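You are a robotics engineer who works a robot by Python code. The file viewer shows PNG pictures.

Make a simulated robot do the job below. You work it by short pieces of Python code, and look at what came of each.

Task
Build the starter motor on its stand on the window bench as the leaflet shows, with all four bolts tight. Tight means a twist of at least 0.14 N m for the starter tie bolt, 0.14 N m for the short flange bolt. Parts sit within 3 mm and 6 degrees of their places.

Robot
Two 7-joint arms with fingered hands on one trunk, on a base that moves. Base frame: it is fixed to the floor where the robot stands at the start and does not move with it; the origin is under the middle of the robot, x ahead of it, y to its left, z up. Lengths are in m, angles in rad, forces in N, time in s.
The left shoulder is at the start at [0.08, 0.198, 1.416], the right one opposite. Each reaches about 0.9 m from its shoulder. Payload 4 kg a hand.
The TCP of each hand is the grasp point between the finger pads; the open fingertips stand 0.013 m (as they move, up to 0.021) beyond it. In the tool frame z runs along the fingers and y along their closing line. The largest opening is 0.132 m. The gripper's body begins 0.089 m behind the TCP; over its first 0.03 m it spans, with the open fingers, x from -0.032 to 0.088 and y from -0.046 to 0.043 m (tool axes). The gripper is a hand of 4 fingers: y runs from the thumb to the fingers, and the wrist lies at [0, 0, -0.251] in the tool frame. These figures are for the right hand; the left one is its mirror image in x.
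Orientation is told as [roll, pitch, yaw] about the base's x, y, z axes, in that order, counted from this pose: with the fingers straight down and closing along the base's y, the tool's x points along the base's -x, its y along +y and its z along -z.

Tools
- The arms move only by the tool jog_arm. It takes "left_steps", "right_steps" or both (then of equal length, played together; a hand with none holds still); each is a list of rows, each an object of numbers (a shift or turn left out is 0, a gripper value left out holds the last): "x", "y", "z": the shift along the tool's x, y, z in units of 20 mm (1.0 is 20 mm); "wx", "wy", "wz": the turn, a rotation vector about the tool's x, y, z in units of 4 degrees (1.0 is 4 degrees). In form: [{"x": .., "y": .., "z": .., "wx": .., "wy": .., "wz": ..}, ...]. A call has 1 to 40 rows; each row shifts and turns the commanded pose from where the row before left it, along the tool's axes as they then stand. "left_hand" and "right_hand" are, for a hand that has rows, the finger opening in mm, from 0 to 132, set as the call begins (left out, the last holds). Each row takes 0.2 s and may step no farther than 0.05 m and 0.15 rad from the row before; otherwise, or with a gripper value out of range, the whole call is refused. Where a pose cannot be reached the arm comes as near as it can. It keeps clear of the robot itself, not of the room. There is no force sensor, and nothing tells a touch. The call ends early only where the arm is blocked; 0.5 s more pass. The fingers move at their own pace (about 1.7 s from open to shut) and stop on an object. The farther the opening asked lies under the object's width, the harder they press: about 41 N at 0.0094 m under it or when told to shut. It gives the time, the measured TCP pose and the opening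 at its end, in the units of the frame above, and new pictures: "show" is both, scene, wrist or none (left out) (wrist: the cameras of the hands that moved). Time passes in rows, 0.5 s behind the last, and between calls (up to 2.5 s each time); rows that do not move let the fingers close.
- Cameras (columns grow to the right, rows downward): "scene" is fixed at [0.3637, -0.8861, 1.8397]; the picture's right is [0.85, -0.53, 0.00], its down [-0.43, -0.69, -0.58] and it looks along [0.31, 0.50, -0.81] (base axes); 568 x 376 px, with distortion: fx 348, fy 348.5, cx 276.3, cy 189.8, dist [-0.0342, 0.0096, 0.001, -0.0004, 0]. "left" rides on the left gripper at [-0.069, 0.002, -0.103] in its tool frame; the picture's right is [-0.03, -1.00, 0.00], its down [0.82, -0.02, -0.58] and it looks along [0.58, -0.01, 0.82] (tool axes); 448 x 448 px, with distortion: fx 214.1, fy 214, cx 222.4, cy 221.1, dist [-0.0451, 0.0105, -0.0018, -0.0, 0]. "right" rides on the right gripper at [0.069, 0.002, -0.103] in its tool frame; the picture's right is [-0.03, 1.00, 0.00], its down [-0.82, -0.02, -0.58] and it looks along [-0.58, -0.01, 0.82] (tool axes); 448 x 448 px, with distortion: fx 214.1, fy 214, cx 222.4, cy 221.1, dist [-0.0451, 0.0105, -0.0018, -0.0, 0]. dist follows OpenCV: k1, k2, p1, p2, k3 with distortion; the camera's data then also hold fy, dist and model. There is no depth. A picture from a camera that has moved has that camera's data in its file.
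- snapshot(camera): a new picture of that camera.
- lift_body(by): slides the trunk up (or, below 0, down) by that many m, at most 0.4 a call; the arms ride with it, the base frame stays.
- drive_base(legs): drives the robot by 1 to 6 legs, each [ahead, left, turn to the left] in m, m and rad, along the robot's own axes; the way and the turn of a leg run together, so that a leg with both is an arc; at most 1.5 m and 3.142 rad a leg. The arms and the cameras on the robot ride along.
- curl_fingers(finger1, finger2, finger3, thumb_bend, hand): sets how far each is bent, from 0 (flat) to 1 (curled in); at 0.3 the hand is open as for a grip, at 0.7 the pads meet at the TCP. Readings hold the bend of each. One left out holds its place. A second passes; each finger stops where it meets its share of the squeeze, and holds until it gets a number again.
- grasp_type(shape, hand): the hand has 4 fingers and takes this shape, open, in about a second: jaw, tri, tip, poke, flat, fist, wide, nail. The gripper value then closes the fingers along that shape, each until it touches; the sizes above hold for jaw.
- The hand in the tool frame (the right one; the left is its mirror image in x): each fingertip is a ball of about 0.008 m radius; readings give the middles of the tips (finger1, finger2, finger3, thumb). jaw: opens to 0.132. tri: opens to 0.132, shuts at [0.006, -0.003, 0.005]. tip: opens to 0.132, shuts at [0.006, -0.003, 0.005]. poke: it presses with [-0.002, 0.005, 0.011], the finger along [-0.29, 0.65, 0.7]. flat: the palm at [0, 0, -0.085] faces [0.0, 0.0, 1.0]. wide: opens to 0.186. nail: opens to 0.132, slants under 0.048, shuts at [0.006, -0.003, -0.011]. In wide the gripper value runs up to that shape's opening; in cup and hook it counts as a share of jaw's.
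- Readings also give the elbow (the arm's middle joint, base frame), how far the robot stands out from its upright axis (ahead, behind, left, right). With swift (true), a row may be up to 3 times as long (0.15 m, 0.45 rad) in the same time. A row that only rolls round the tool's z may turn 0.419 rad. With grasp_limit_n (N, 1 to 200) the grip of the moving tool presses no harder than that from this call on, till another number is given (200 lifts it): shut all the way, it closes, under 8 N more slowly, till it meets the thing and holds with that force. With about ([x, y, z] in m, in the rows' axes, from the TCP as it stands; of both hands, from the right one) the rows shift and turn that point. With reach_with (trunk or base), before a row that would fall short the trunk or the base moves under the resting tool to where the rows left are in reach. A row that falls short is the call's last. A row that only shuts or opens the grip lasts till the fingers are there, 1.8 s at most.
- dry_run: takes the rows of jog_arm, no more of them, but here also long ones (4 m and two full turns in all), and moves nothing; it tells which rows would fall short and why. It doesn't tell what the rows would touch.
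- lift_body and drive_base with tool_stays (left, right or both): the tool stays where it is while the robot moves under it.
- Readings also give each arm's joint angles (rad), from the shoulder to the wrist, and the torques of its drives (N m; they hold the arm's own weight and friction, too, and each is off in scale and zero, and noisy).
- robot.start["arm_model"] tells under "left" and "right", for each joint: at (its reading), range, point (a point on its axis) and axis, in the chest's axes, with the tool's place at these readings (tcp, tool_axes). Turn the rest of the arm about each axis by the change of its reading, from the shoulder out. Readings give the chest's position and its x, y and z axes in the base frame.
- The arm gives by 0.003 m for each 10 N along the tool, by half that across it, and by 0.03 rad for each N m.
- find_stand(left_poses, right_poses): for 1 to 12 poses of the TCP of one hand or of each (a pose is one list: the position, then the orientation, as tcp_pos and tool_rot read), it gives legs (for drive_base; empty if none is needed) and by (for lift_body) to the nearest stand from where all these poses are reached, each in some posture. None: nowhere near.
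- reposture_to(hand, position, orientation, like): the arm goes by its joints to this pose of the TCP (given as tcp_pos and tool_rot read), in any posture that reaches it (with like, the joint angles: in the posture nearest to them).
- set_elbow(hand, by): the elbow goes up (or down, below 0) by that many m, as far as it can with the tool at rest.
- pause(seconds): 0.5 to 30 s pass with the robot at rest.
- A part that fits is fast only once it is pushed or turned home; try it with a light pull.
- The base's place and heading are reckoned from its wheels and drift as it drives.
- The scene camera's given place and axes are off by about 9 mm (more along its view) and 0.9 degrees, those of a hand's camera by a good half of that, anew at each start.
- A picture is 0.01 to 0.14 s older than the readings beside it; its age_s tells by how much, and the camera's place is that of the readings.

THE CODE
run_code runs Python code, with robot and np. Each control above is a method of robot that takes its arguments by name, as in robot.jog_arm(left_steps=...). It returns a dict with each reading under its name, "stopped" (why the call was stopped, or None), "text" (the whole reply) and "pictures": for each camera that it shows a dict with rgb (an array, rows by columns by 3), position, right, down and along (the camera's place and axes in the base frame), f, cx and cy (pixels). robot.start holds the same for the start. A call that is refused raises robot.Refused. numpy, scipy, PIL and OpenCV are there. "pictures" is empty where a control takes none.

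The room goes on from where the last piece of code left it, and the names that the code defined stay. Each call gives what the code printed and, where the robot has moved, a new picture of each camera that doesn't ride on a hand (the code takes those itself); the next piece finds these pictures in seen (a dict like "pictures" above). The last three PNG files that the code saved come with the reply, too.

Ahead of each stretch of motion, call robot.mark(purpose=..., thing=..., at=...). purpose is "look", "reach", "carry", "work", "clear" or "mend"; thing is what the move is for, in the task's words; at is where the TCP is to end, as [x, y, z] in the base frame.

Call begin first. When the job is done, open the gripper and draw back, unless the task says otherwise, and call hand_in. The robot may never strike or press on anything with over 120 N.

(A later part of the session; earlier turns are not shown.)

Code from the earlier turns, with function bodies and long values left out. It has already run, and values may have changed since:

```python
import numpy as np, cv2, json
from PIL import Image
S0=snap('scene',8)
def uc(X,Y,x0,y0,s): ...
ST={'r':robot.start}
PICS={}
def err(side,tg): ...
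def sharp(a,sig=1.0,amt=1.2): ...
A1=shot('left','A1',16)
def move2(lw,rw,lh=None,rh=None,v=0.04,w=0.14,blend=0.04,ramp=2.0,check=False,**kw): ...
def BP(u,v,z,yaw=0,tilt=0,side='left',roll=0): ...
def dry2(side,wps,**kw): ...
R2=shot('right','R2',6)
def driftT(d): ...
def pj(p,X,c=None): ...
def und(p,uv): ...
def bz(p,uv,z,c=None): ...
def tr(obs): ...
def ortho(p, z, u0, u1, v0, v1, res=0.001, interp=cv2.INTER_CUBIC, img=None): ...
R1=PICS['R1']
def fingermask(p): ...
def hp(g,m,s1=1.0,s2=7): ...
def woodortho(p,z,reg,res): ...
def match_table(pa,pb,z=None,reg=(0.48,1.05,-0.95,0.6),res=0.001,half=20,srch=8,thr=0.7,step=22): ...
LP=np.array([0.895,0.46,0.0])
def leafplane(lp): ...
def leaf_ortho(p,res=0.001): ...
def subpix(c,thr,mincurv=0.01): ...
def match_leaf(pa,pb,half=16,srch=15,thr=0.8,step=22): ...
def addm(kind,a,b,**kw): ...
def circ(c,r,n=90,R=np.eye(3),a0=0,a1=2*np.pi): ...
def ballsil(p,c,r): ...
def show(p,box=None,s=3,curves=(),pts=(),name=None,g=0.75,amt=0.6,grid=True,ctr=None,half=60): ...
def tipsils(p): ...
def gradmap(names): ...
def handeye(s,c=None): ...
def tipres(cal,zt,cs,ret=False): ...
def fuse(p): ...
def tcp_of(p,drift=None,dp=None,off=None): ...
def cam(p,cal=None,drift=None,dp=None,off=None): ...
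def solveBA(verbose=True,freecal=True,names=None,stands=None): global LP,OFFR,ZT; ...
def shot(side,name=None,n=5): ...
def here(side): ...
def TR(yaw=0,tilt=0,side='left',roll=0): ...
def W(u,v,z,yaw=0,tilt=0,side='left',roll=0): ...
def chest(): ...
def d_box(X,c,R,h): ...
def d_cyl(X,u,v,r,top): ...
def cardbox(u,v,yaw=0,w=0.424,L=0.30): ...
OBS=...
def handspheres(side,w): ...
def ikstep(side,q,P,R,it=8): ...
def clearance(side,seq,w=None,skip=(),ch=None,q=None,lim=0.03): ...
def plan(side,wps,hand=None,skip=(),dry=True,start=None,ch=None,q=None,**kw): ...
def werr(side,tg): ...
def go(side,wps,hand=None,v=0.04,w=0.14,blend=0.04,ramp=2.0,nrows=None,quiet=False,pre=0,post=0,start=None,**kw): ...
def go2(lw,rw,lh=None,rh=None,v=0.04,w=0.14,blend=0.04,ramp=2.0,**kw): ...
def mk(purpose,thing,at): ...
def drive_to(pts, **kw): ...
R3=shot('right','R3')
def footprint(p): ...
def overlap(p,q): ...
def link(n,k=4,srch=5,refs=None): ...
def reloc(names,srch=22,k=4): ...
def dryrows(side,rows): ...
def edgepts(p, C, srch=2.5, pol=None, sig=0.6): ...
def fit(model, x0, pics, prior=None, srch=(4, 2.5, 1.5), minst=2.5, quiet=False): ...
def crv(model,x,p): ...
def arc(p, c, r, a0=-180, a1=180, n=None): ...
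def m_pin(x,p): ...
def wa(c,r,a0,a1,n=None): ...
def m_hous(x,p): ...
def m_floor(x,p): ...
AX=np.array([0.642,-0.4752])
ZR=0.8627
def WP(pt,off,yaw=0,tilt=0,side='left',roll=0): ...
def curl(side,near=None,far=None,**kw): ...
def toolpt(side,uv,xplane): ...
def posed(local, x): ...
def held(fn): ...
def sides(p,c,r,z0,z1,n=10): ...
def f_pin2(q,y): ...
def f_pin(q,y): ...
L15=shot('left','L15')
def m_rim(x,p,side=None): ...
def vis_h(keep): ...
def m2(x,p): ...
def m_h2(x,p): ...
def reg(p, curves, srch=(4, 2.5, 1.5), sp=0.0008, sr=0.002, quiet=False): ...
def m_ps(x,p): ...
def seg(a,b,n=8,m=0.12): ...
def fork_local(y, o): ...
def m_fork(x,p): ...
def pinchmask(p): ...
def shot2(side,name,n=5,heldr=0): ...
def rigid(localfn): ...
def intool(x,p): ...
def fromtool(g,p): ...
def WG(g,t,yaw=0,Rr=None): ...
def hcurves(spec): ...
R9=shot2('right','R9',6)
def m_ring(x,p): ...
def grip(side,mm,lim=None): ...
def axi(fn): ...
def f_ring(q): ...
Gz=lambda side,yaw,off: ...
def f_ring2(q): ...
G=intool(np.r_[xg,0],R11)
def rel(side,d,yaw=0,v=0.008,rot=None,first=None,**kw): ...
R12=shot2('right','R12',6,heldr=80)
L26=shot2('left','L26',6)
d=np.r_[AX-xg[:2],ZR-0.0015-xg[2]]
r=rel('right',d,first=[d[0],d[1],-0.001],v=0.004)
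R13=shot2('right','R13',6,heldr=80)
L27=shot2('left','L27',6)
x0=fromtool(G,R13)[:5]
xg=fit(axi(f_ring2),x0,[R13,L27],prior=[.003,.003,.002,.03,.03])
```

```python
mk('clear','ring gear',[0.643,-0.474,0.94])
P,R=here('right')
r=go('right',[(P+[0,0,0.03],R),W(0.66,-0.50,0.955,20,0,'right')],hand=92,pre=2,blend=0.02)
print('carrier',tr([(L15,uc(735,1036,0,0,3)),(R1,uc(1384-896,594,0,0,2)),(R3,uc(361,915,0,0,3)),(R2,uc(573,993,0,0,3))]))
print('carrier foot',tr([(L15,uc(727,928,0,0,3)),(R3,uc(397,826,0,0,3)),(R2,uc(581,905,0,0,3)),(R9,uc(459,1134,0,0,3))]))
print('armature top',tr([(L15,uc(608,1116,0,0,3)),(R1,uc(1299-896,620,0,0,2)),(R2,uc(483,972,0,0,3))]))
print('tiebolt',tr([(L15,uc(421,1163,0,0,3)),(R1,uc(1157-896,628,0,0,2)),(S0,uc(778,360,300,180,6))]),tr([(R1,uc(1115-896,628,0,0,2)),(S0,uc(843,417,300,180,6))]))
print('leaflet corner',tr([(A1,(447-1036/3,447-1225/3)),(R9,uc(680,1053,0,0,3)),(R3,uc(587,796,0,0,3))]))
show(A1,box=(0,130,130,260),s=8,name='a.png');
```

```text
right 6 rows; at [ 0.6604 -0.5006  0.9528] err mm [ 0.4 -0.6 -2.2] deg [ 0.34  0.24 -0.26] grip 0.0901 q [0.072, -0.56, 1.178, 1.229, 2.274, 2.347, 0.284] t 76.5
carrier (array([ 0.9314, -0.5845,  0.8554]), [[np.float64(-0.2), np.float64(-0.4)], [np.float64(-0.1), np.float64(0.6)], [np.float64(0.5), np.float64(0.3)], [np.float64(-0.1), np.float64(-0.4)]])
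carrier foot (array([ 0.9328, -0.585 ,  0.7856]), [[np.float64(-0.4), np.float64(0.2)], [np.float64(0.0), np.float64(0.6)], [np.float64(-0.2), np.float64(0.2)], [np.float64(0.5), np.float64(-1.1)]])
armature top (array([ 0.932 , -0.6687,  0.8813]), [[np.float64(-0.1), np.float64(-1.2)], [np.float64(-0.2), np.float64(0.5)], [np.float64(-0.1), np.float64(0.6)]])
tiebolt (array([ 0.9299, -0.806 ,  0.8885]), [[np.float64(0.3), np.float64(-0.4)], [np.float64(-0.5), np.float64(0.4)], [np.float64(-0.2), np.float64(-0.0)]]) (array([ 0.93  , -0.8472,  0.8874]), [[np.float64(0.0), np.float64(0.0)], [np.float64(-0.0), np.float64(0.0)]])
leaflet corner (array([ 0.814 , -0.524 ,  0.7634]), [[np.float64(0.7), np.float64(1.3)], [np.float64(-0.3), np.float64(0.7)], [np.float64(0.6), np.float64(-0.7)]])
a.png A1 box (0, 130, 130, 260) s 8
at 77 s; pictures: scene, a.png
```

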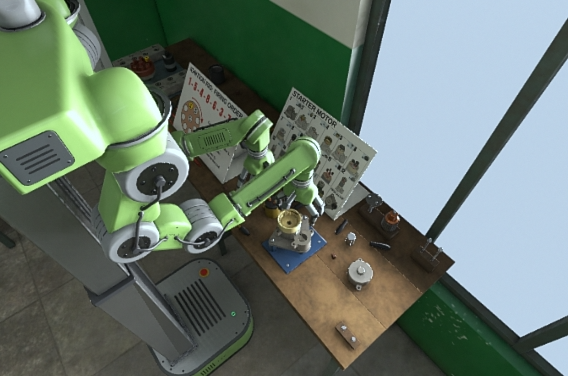

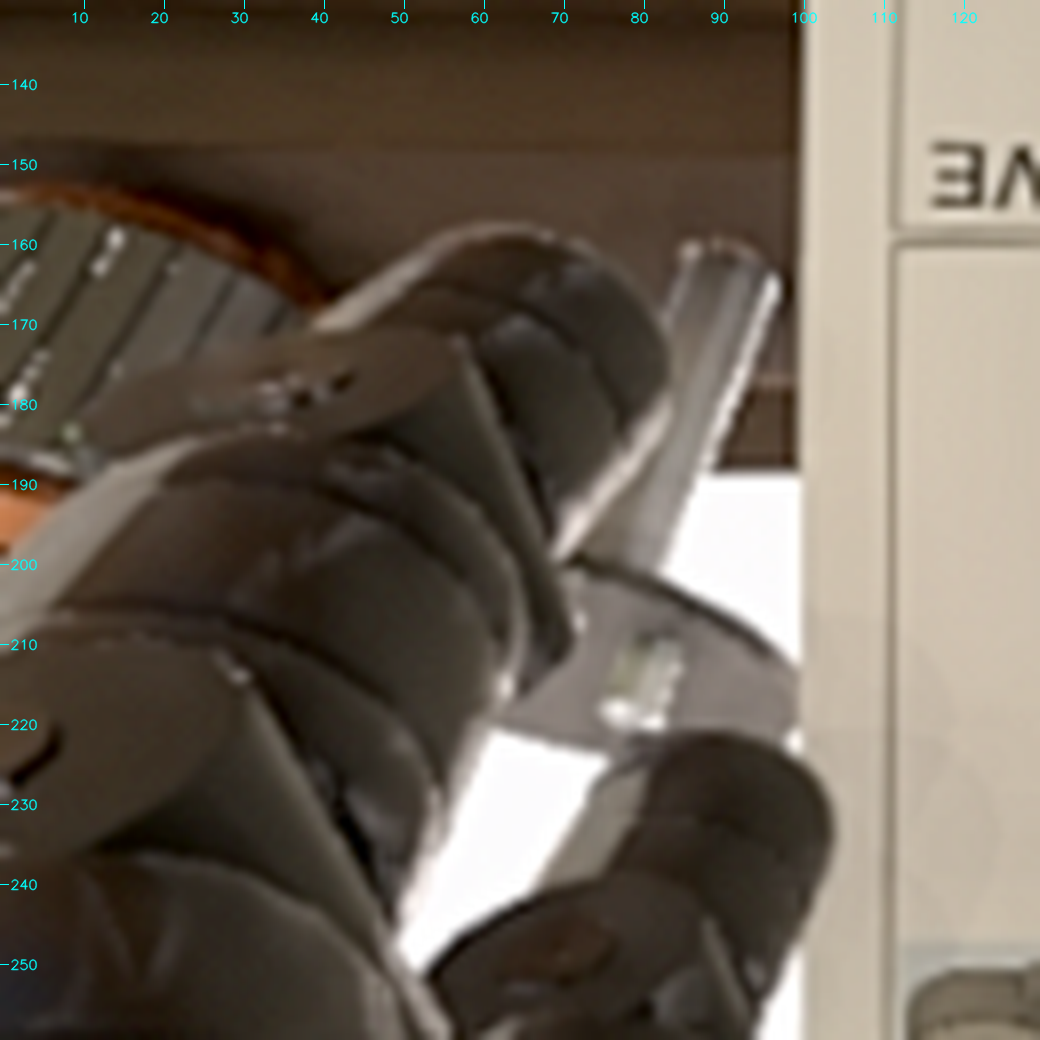

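```python
def leafimg(a0,a1,b0,b1,names,res=0.0001):
    o,n,e1,e2=leafplane(LP); a,b=np.meshgrid(np.arange(a1,a0,-res),np.arange(b1,b0,-res),indexing='ij')
    X=o+a[...,None]*e2+b[...,None]*e1; acc=0;wt=0
    for nme in names:
        p=PICS[nme]; uv=pj(p,X.reshape(-1,3)).astype(np.float32).reshape(*a.shape,2)
        im=cv2.remap(sharp(p['rgb'],0.9,1.2),uv[...,0],uv[...,1],cv2.INTER_LANCZOS4).astype(float); m=(cv2.remap(fingermask(p),uv[...,0],uv[...,1],cv2.INTER_NEAREST)>0)[...,None]+1e-3
        im/=np.percentile(im,85,axis=(0,1)); acc=acc+im*m;wt=wt+m
    return (np.clip(acc/wt,0,1.1)/1.1*255).astype(np.uint8)
def gridimg(im,name,step=100):
    im=im.copy()
    for x in range(step,im.shape[1],step): cv2.line(im,(x,0),(x,10),(255,0,0),1); cv2.putText(im,str(x),(x-16,24),0,0.45,(255,0,0),1,cv2.LINE_AA)
    for y in range(step,im.shape[0],step): cv2.line(im,(0,y),(10,y),(255,0,0),1); cv2.putText(im,str(y),(12,y+5),0,0.45,(255,0,0),1,cv2.LINE_AA)
    Image.fromarray(im).save(name)
gridimg(leafimg(0.035,0.12,-0.215,-0.07,['A1']),'a.png')
gridimg(leafimg(-0.05,0.02,-0.15,-0.005,['A1','A2']),'b.png')
```

```text
at 77 s; pictures: a.png, b.png
```

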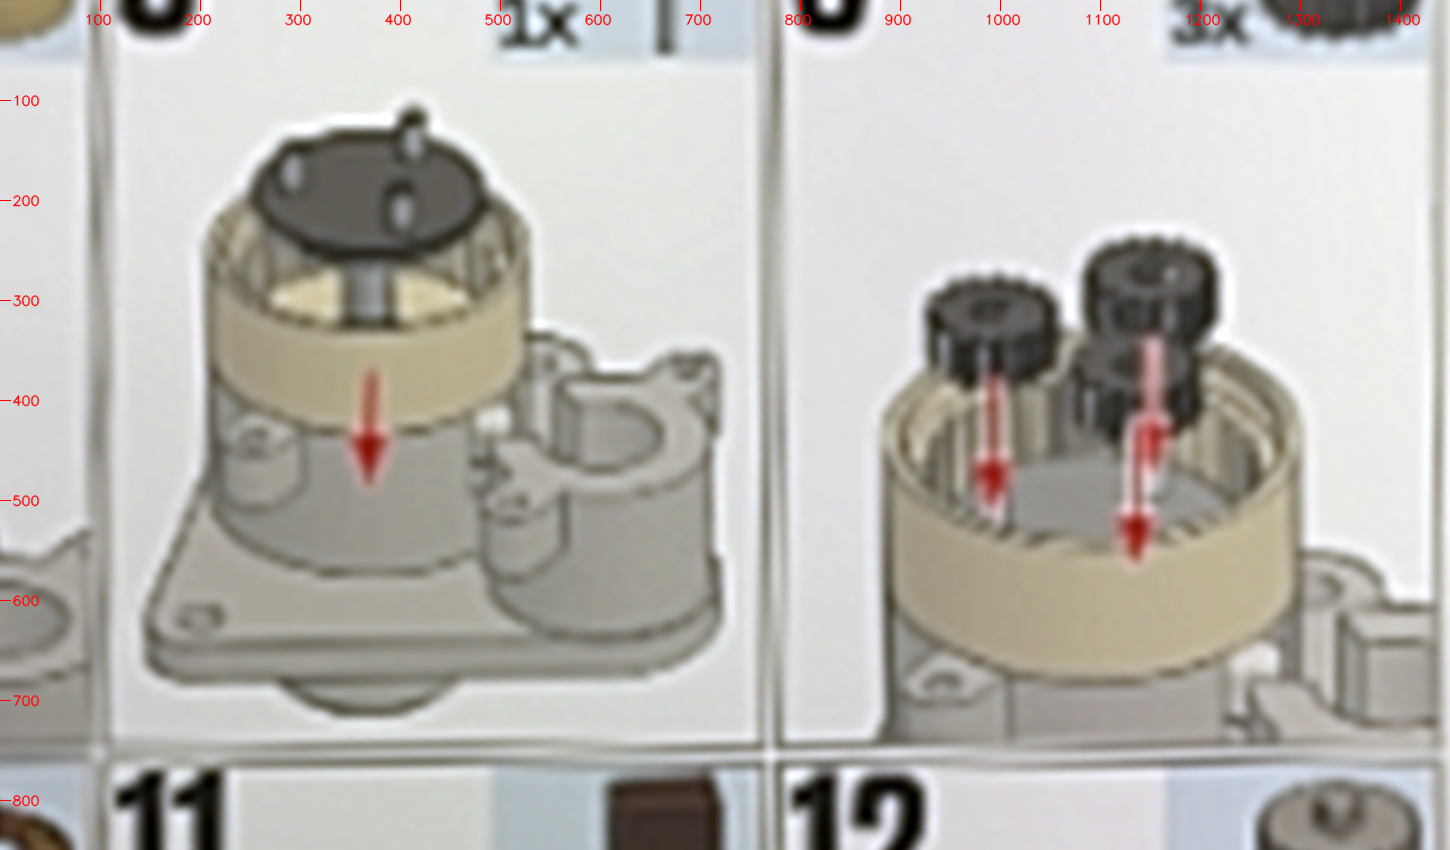

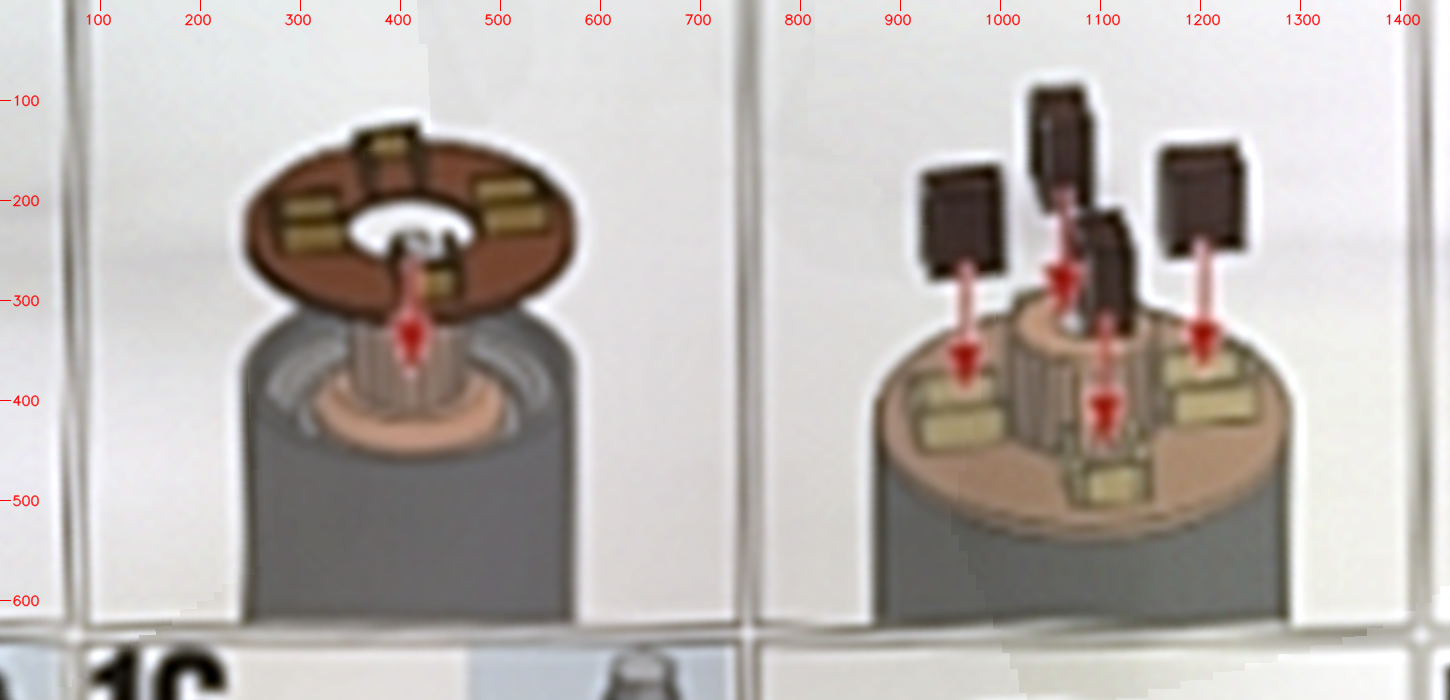

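```python
OBS.pop('ring'); OBS['motor']=('cyl',*AX,0.04,0.892); OBS['boss']=('cyl',AX[0],AX[1]-0.068,0.04,0.863)
OBS['carrier']=('cyl',0.932,-0.585,0.027,0.868); OBS['armature']=('cyl',0.932,-0.669,0.025,0.885); OBS['tiebolts']=('cyl',0.93,-0.826,0.03,0.893); OBS['leaflet']=cardbox(0.811,-0.524,L=0.307)
mk('reach','planet carrier',[0.932,-0.585,0.858])
r=drive_to([(0.335,-0.40)],tool_stays='left')
print(here('left')[0],here('right')[0],r['left_joint angles'])
```

```text
stand 3 chest [ 0.3326 -0.3966  1.4138] heading 0.103
[ 0.643  -0.3222  0.9263] [ 0.7503 -0.6206  0.9521] [-0.487, -0.581, 0.674, 1.817, 2.192, 2.454, -0.468]
at 80 s; pictures: scene
```

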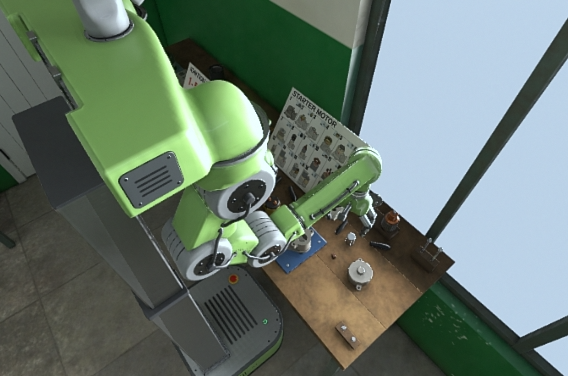

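```python
L28=shot2('left','L28',6); R14=shot2('right','R14',6); reloc(['L28','R14'],srch=16)
def ringc(p): return [arc(p,(*AX,ZR+.0285),.0383),arc(p,(*AX,ZR),.0383,-60,60)]
show(L28,name='a.png',curves=ringc(L28)+hcurves(['e+','e-']),ctr=[*AX,0.87],half=70,s=8); show(R14,name='b.png',curves=[circ((0.932,-0.5847,0.855),0.026)]);
```

```text
L28 [('L24', 137, [-1.0, 0.5]), ('L2', 63, [-1.3, 0.5]), ('R0', 43, [-1.3, 0.3]), ('L1', 59, [-1.1, 0.4])]
R14 [('R3', 106, [0.7, 1.2]), ('R1', 111, [0.4, 1.1]), ('R2', 90, [0.7, 1.2]), ('S0', 80, [0.7, 1.2])]
L28 [('L24', 133, [-0.0, -0.1]), ('L2', 52, [-0.0, -0.0]), ('R0', 33, [-0.2, -0.0]), ('L1', 57, [-0.0, -0.1])]
R14 [('R3', 107, [0.1, 0.1]), ('R1', 104, [0.0, -0.1]), ('R2', 103, [-0.0, -0.1]), ('S0', 78, [0.0, 0.0])]
drift 3 [-1.1  0.6  3.3]
L28 [-0.1 -0.2 -0.7  0.5  0.5  0. ]
R14 [ 0.1  0.2  0.2  0.7 -0.2 -0.6]
a.png L28 box (146, 229, 286, 369) s 8
b.png R14 box (0, 0, 448, 448) s 3
at 80 s; pictures: a.png, b.png
```

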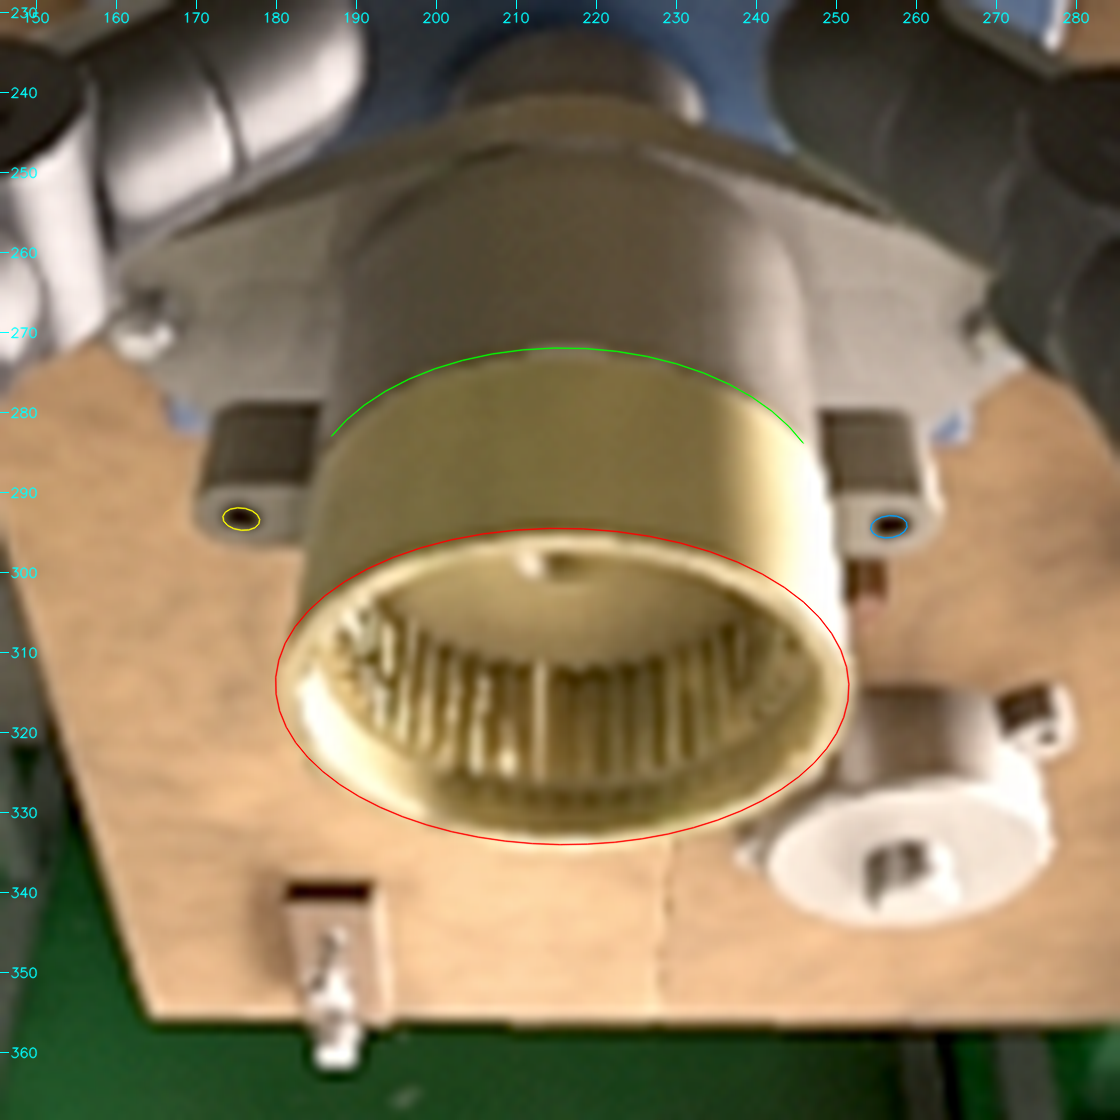

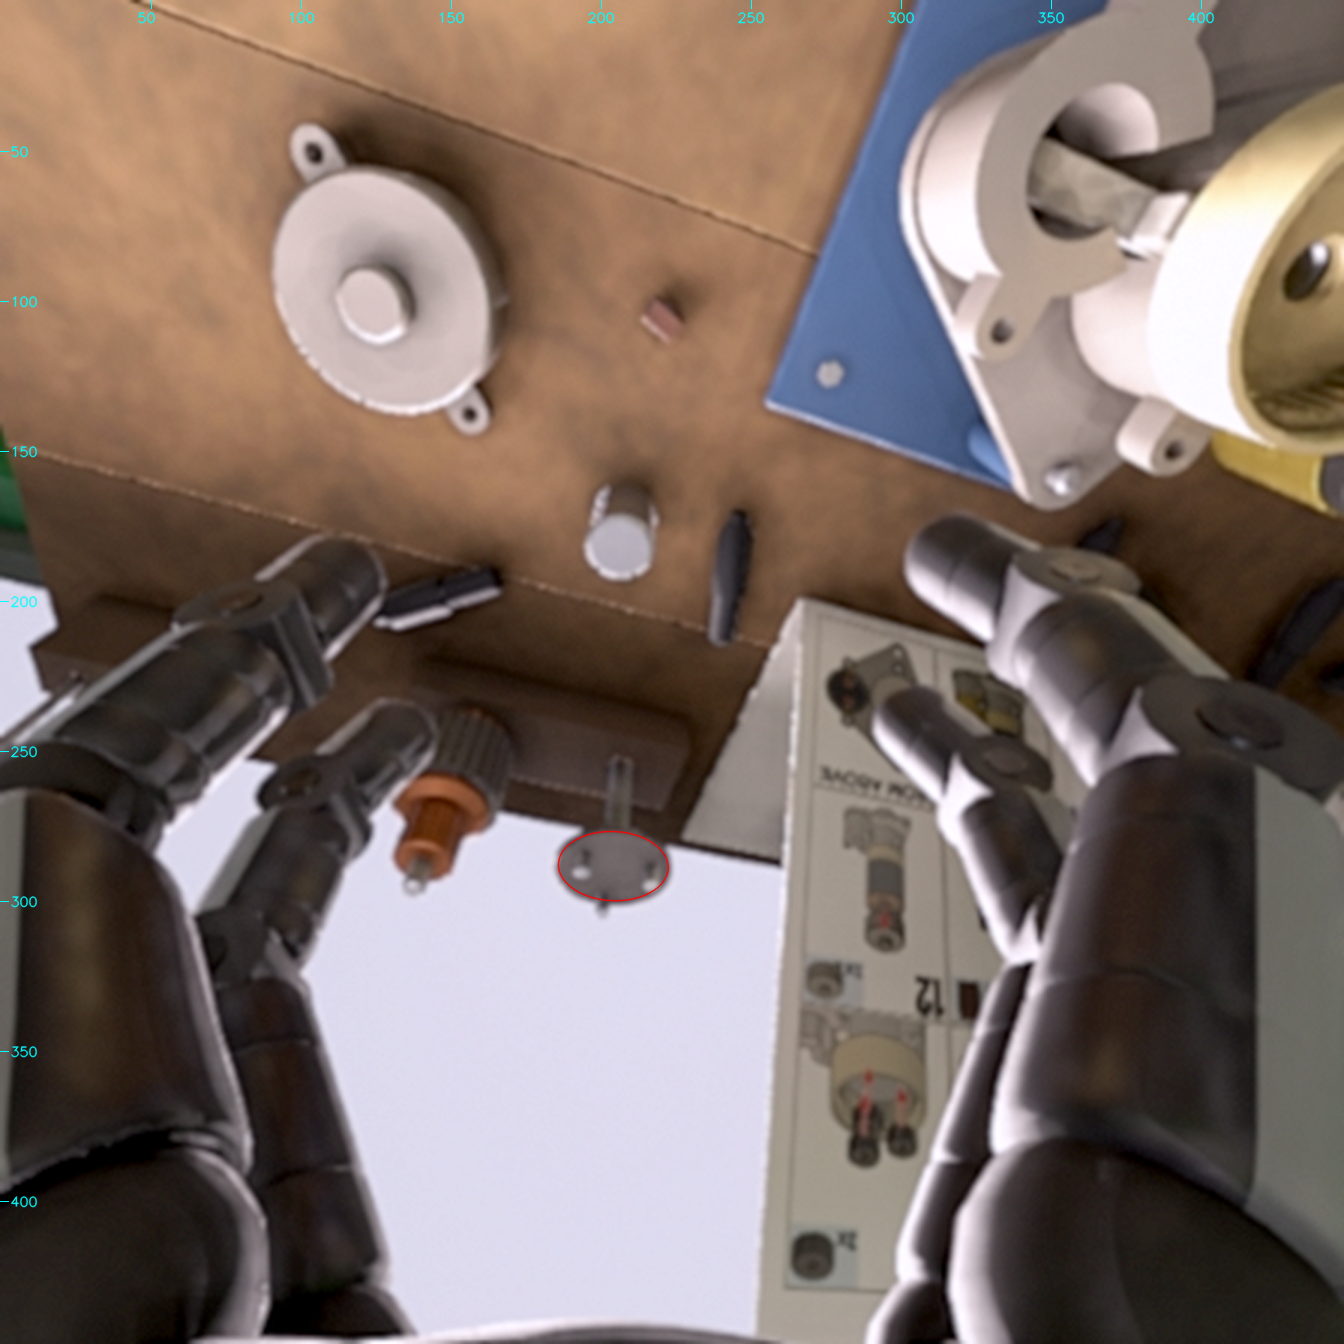

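```python
wp=[W(0.88,-0.635,0.935,85,0,'right'),W(0.932,-0.595,0.905,90,0,'right'),W(0.932,-0.587,0.89,90,0,'right')]
plan('right',wp,hand=90,blend=0.04); plan('right',wp+[W(0.932,-0.5847,0.858,90,0,'right')],hand=62,blend=0.04)
```

```text
right 13 rows; every row is in reach | close: {('hand', 'armature'): (0.027, 16), ('hand', 'wall'): (0.021, 22), ('hand', 'carrier'): (0.025, 22), ('hand', 'leaflet'): (0.026, 22)} of 23 | ik 0.0003 [-0.02  0.36  0.65  0.5   2.57  1.82 -0.55]
right 13 rows; every row is in reach | close: {('hand', 'armature'): (0.024, 17), ('hand', 'carrier'): (0.008, 25), ('hand', 'wall'): (0.028, 21), ('hand', 'leaflet'): (0.024, 25)} of 26 | ik 0.0003 [-0.03  0.43  0.52  0.47  2.63  1.7  -0.5 ]
at 80 s; pictures: scene
```

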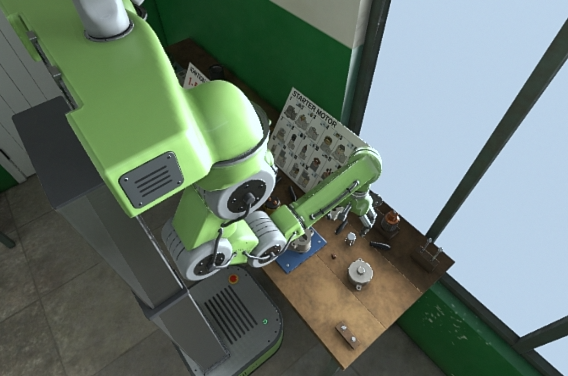

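```python
go('right',wp,hand=60,blend=0.04);
```

```text
right 13 rows; at [ 0.9315 -0.5871  0.8888] err mm [-0.5 -0.1 -1.2] deg [-0.04 -0.06  0.2 ] grip 0.0599 q [-0.021, 0.349, 0.641, 0.525, 2.566, 1.831, -0.564] t 83.0
at 83 s; pictures: scene
```

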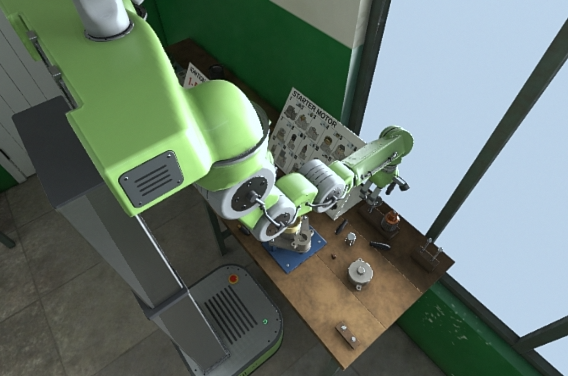

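```python
R15=shot2('right','R15',8); print(link('R15')); solveBA(1,False,['R15'],[])
def m_car(x,p):
    u,v,zt,r,th,a,rp,hp_,r0=x; out=[arc(p,(u,v,zt),r,75,285),arc(p,(u,v,zt-th),r,-60,60)]
    if p['side']=='right' and p['name'] in('R15',):
        for k in range(3):
            c=(u+rp*np.cos(a+k*2.0944),v+rp*np.sin(a+k*2.0944)); out+=[arc(p,(*c,zt+hp_),r0,60,300,14)]+sides(p,c,r0,zt+.001,zt+hp_-.001,5)
    return out
xc=[0.932,-0.5847,0.855,0.0265,0.003,0.03,0.0187,0.009,0.0025]
show(R15,name='a.png',s=2);show(R15,ctr=xc[:3],half=70,s=8,name='b.png',curves=crv(m_car,xc,R15));
```

```text
[('R14', 15, [0.2, 1.9]), ('R2', 6, [0.6, 1.0]), ('R1', 7, [0.7, 2.6]), ('R3', 10, [0.7, 1.4])]
R15 [-0.   1.2 -0.4  1.9 -0.5 -2. ]
a.png R15 box (0, 0, 448, 448) s 2
b.png R15 box (145, 126, 285, 266) s 8
at 83 s; pictures: a.png, b.png
```

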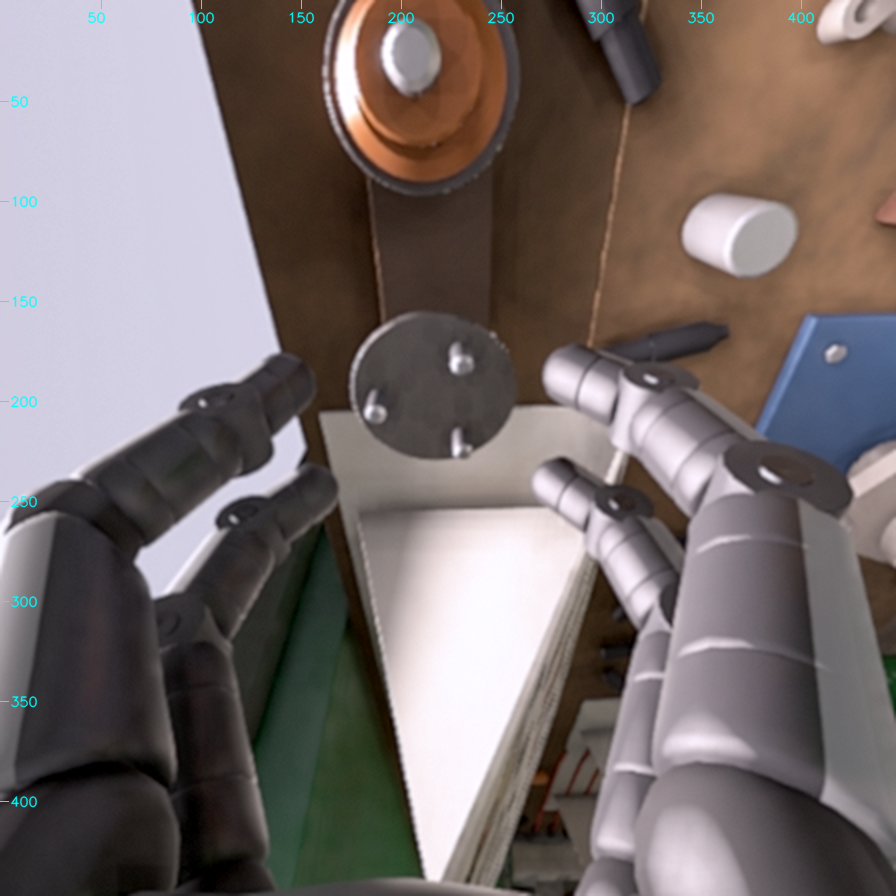

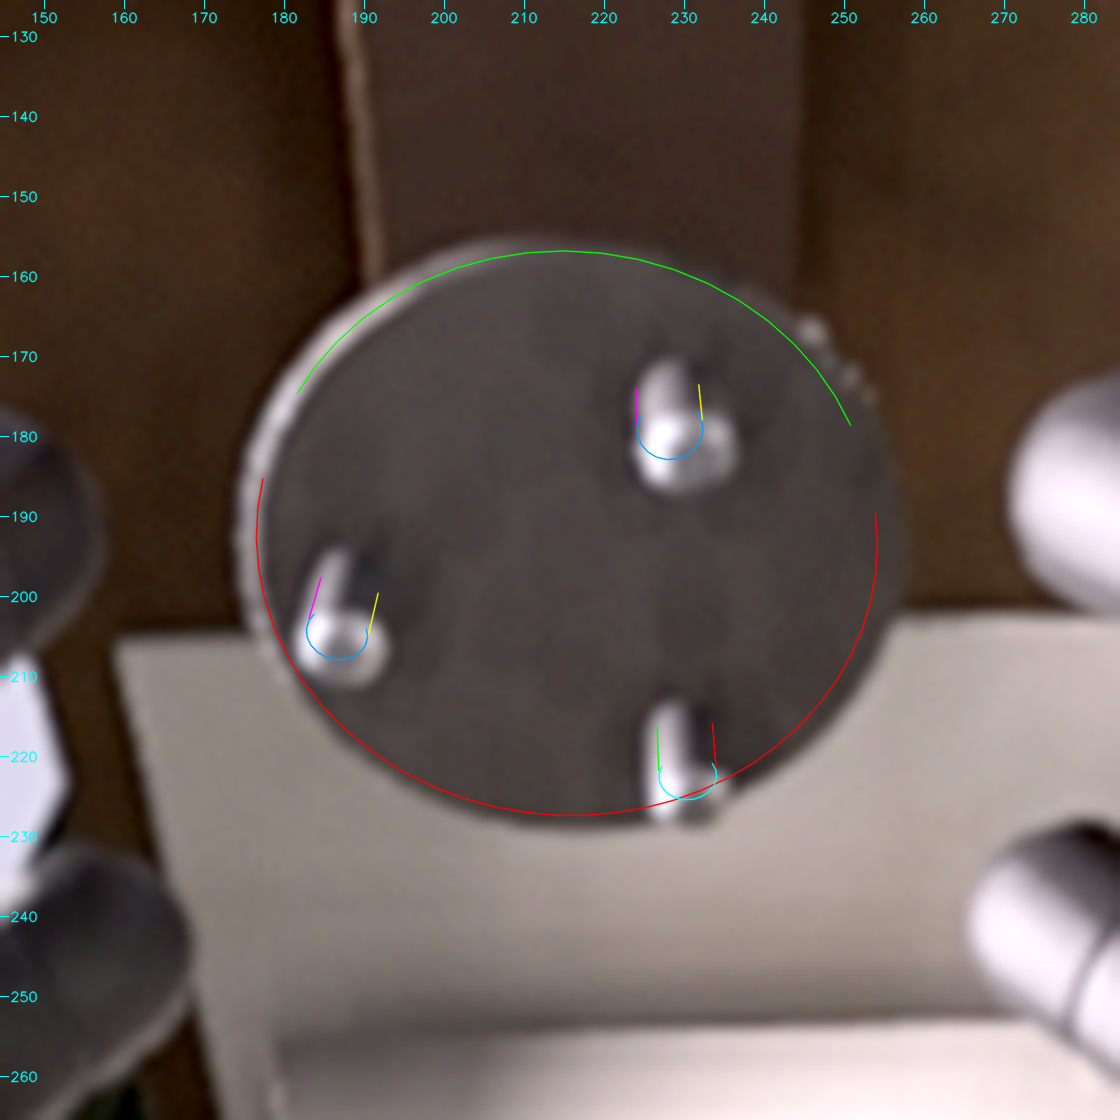

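```python
xc=fit(m_car,[0.932,-0.5847,0.855,0.028,0.003,0.07,0.0187,0.011,0.0035],[R15,R14,L15,R3],prior=[.005,.005,.005,.003,.002,.1,.002,.003,.001],srch=(2.5,2,1.5))
ims=[show(p,ctr=xc[:3],half=h,s=600//(2*h),curves=crv(m_car,xc,p)) for p,h in ((R15,50),(R14,25),(L15,25),(R3,25))]
Image.fromarray(np.vstack([np.hstack(ims[:2]),np.hstack(ims[2:])])).save('b.png')
```

```text
fit [ 931.3 -585.4  856.7   27.9    1.9    0.6   18.4   11.3    3.4] +- [0.07 0.14 0.25 0.13 0.41 4.84 0.1  0.34 0.07] rms px 0.38 n 288
at 83 s; pictures: b.png
```

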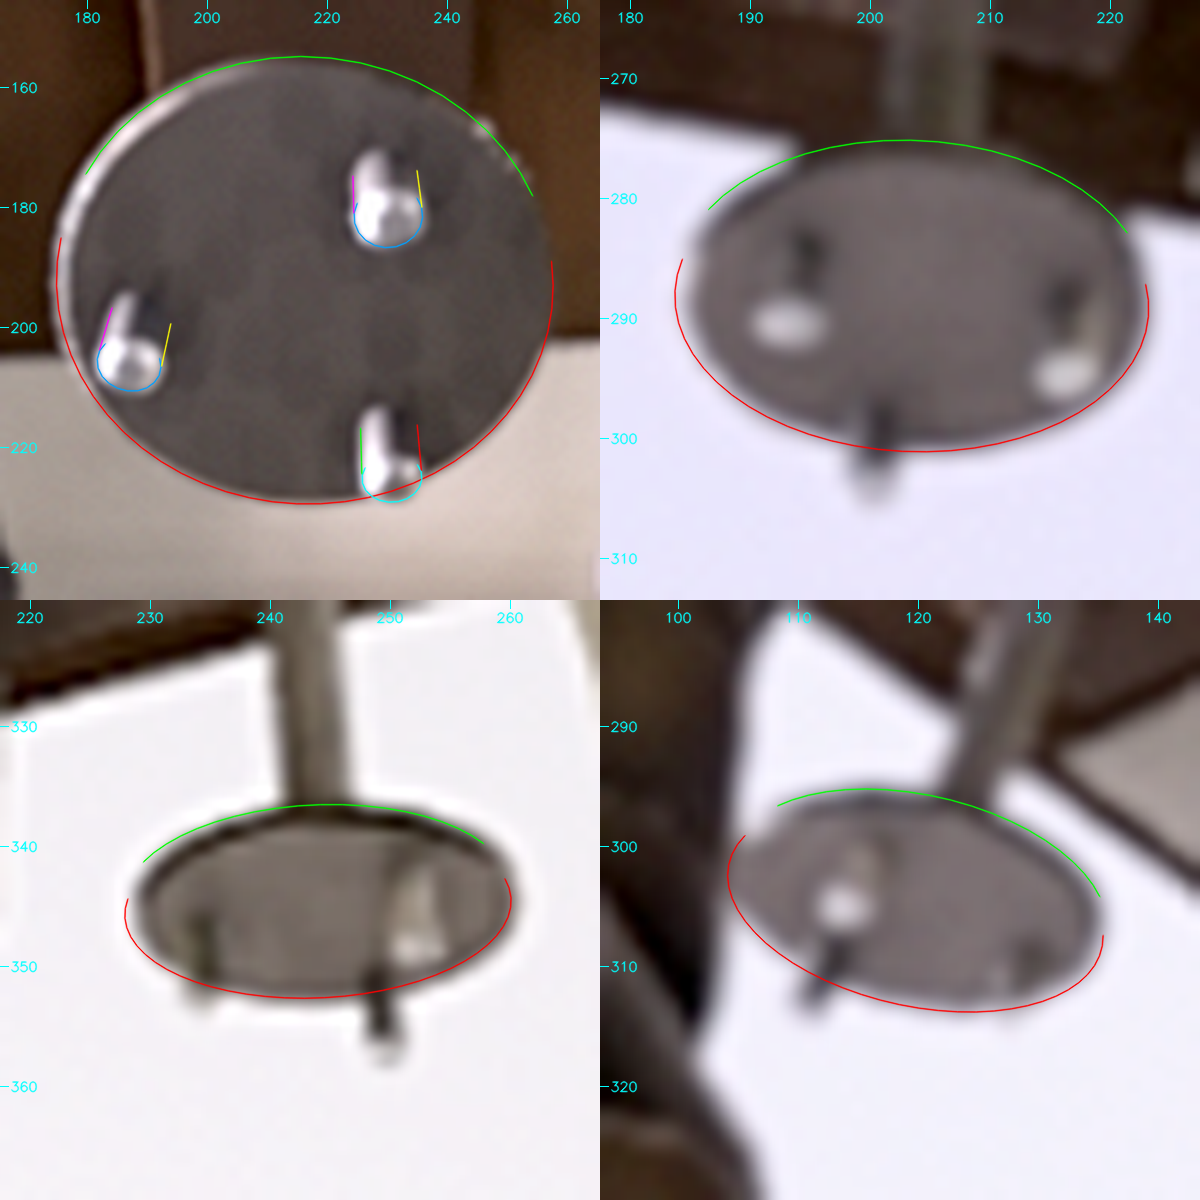

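```python
go('right',[W(0.9313,-0.5854,0.8588,90,0,'right')],v=0.012);
```

```text
right 5 rows; at [ 0.9338 -0.5882  0.8604] err mm [ 2.5 -2.8  1.6] deg [ 0.09 -0.13  0.2 ] grip 0.0599 q [-0.019, 0.405, 0.531, 0.499, 2.616, 1.721, -0.515] t 84.9
at 85 s; pictures: scene
```

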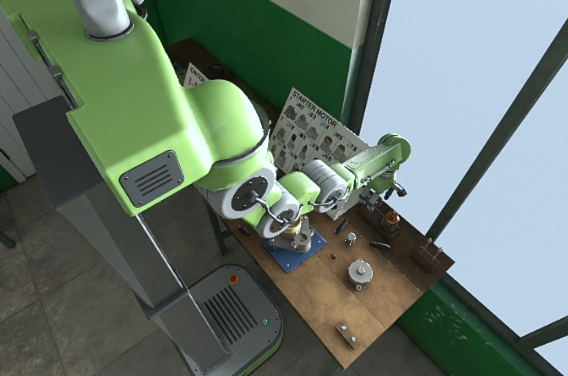

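```python
R16=shot2('right','R16',8)
def f_car(q,a=0.0,pins=True):
    # origin: middle of the disc's top
    out=[arc(q,(0,0,0),.0279,125,235),arc(q,(0,0,-.002),.0279,-50,50)]
    for k in range(3):
        c=(.0184*np.cos(a+k*2.0944),.0184*np.sin(a+k*2.0944)); out+=[arc(q,(*c,.0113),.0034,60,300,14)]+sides(q,c,.0034,.001,.010,5)
    return out
xg=fit(axi(f_car),[*xc[:3],0,0,0],[R16],prior=[.003,.003,.003,.005,.005,.05]); print(intool(np.r_[xg[:5],0],R16)[0],R16['tips'])
show(R16,ctr=xc[:3],half=100,s=5,name='b.png',curves=crv(axi(f_car),xg,R16)+tipsils(R16));
```

```text
fit [ 932.4 -586.6  857.5   -0.4   -1.2   -2. ] +- [0.07 0.23 0.3  4.03 4.04 4.64] rms px 0.32 n 97
[-0.0016  0.0014  0.0029] [[ 0.0177  0.0377  0.0051]
 [-0.0176  0.0376  0.0048]
 [-0.018  -0.0373  0.0049]
 [ 0.0188 -0.0387  0.0053]]
b.png R16 box (119, 123, 319, 323) s 5
at 85 s; pictures: b.png
```

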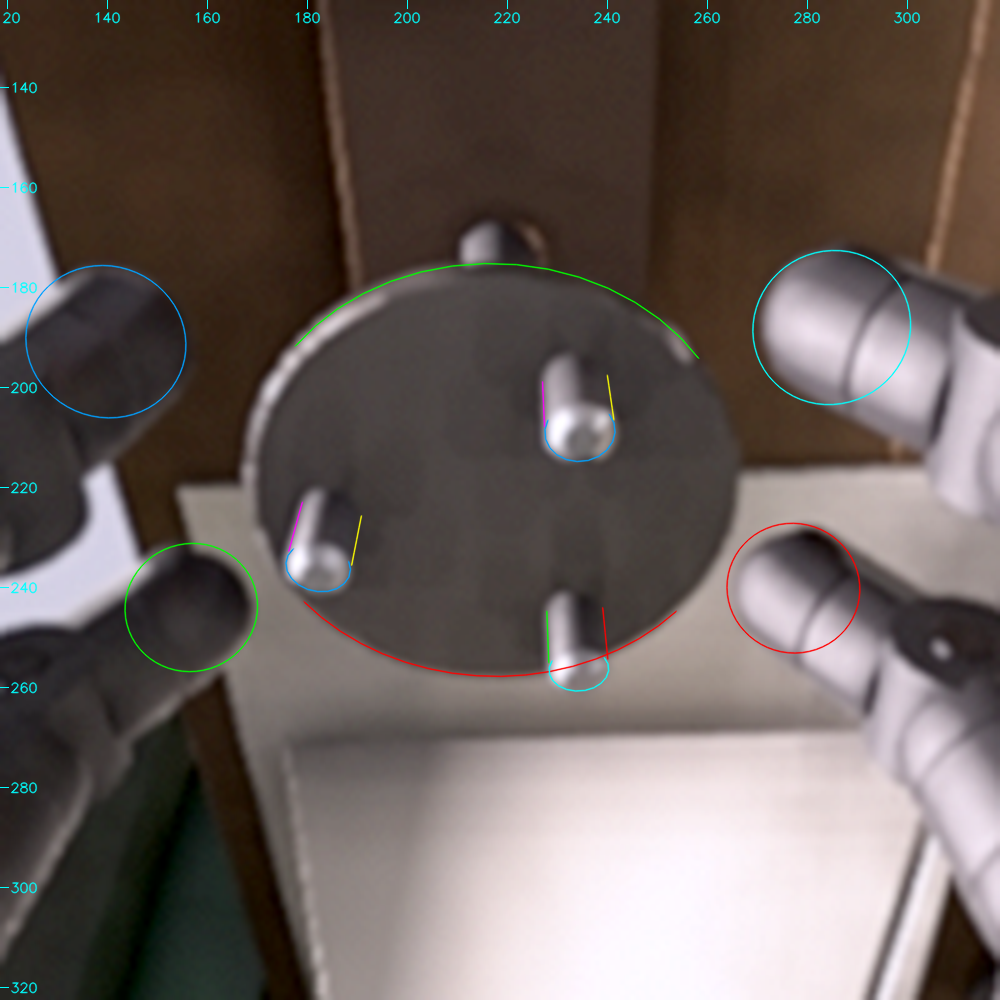

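```python
P,R=here('right'); d=R@np.array([-0.0016,0.0014,0])
rel('right',d,v=0.004,ramp=0,hand=0,post=6,grasp_limit_n=14); print(ST['r']['right_fingertips'])
```

```text
right 1 rows; at [ 0.9314 -0.5865  0.8603] err mm [-0.9  0.2 -0.1] deg [-0.05  0.02 -0.1 ] grip 0.0396 q [-0.021, 0.393, 0.539, 0.508, 2.613, 1.726, -0.515] t 86.5
[[0.0178, 0.0273, 0.0046], [-0.0177, 0.0268, 0.0054], [-0.0181, -0.0273, 0.0049], [0.0197, -0.026, 0.0055]]
at 87 s; pictures: scene
```

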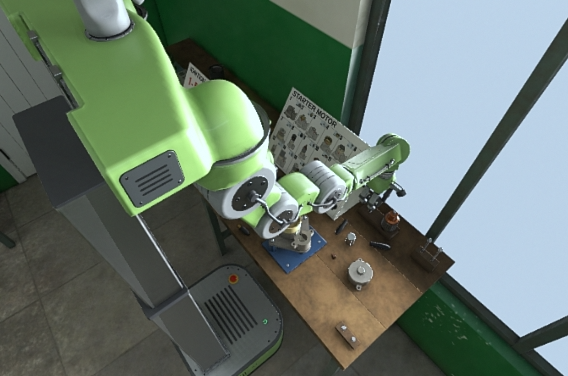

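```python
R17=shot2('right','R17',8,heldr=55)
xg=fit(axi(f_car),xg,[R17],prior=[.003,.003,.003,.03,.03,.05]); G=intool(np.r_[xg[:5],0],R17); print(G[0],G[1][:,2],R17['tips'])
show(R17,ctr=xc[:3],half=100,s=5,name='b.png',curves=crv(axi(f_car),xg,R17)+tipsils(R17));
```

```text
fit [ 931.3 -587.2  858.5    7.   -13.6   -7.4] +- [0.09 0.23 0.31 6.26 7.66 4.21] rms px 0.3 n 96
[0.0007 0.0002 0.0018] [ 0.0063  0.0116 -0.9999] [[ 0.0178  0.0273  0.0046]
 [-0.0177  0.0268  0.0054]
 [-0.0181 -0.0273  0.0049]
 [ 0.0197 -0.026   0.0055]]
b.png R17 box (115, 121, 315, 321) s 5
at 87 s; pictures: b.png
```

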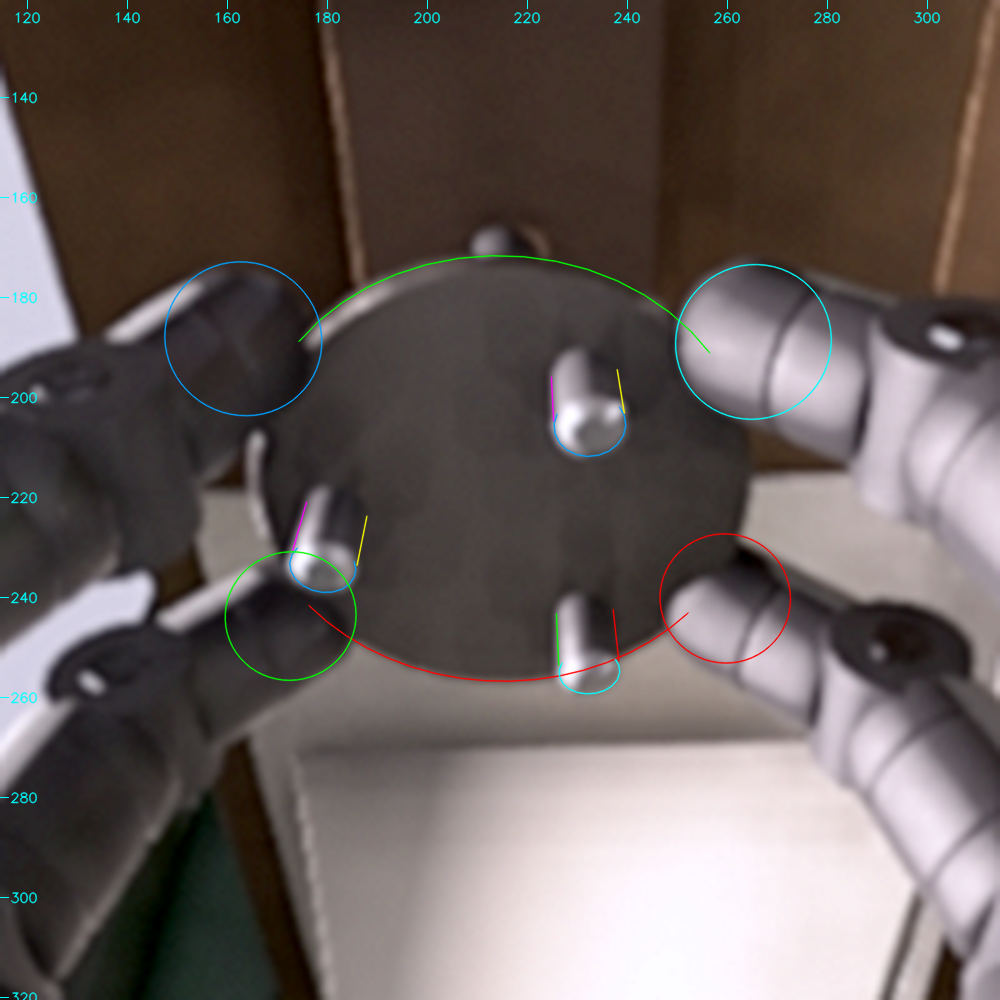

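```python
mk('carry','planet carrier',[*AX,0.902])
rel('right',[0,0,0.045],v=0.012); print(ST['r']['right_fingertips'])
R18=shot2('right','R18',6,heldr=55)
x0=np.r_[fromtool(G,R18)[:5],0]
xg=fit(axi(f_car),x0,[R18],prior=[.003,.003,.003,.05,.05,.05]); G=intool(np.r_[xg[:5],0],R18); print(G[0],G[1][:,2])
show(R18,ctr=xg[:3],half=100,s=5,name='b.png',curves=crv(axi(f_car),xg,R18))
wp=[W(0.90,-0.62,0.97,85,0,'right'),W(0.76,-0.59,1.015,30,0,'right'),W(AX[0]+0.02,AX[1]-0.01,1.015,-25,0,'right'),W(*AX,1.003,-30,0,'right')]
plan('right',wp,blend=0.05)
```

```text
right 6 rows; at [ 0.9314 -0.5855  0.9047] err mm [-0.   1.  -0.6] deg [-0.38  0.23 -0.01] grip 0.0396 q [-0.026, 0.318, 0.695, 0.548, 2.527, 1.897, -0.59] t 88.2
[[0.0178, 0.0273, 0.0046], [-0.0177, 0.0268, 0.0054], [-0.0181, -0.0273, 0.0049], [0.0207, -0.0256, 0.0049]]
fit [ 931.3 -586.3  902.9   -3.2  -15.3   -8.4] +- [0.09 0.23 0.31 6.51 7.87 4.37] rms px 0.3 n 99
[0.0007 0.0001 0.0018] [ 0.0028  0.0173 -0.9998]
b.png R18 box (114, 120, 314, 320) s 5
right 18 rows; every row is in reach | close: {} of 39 | ik 0.0003 [-0.49 -0.75  1.06  1.74  1.85  2.85  1.28]
at 88 s; pictures: scene, b.png
```

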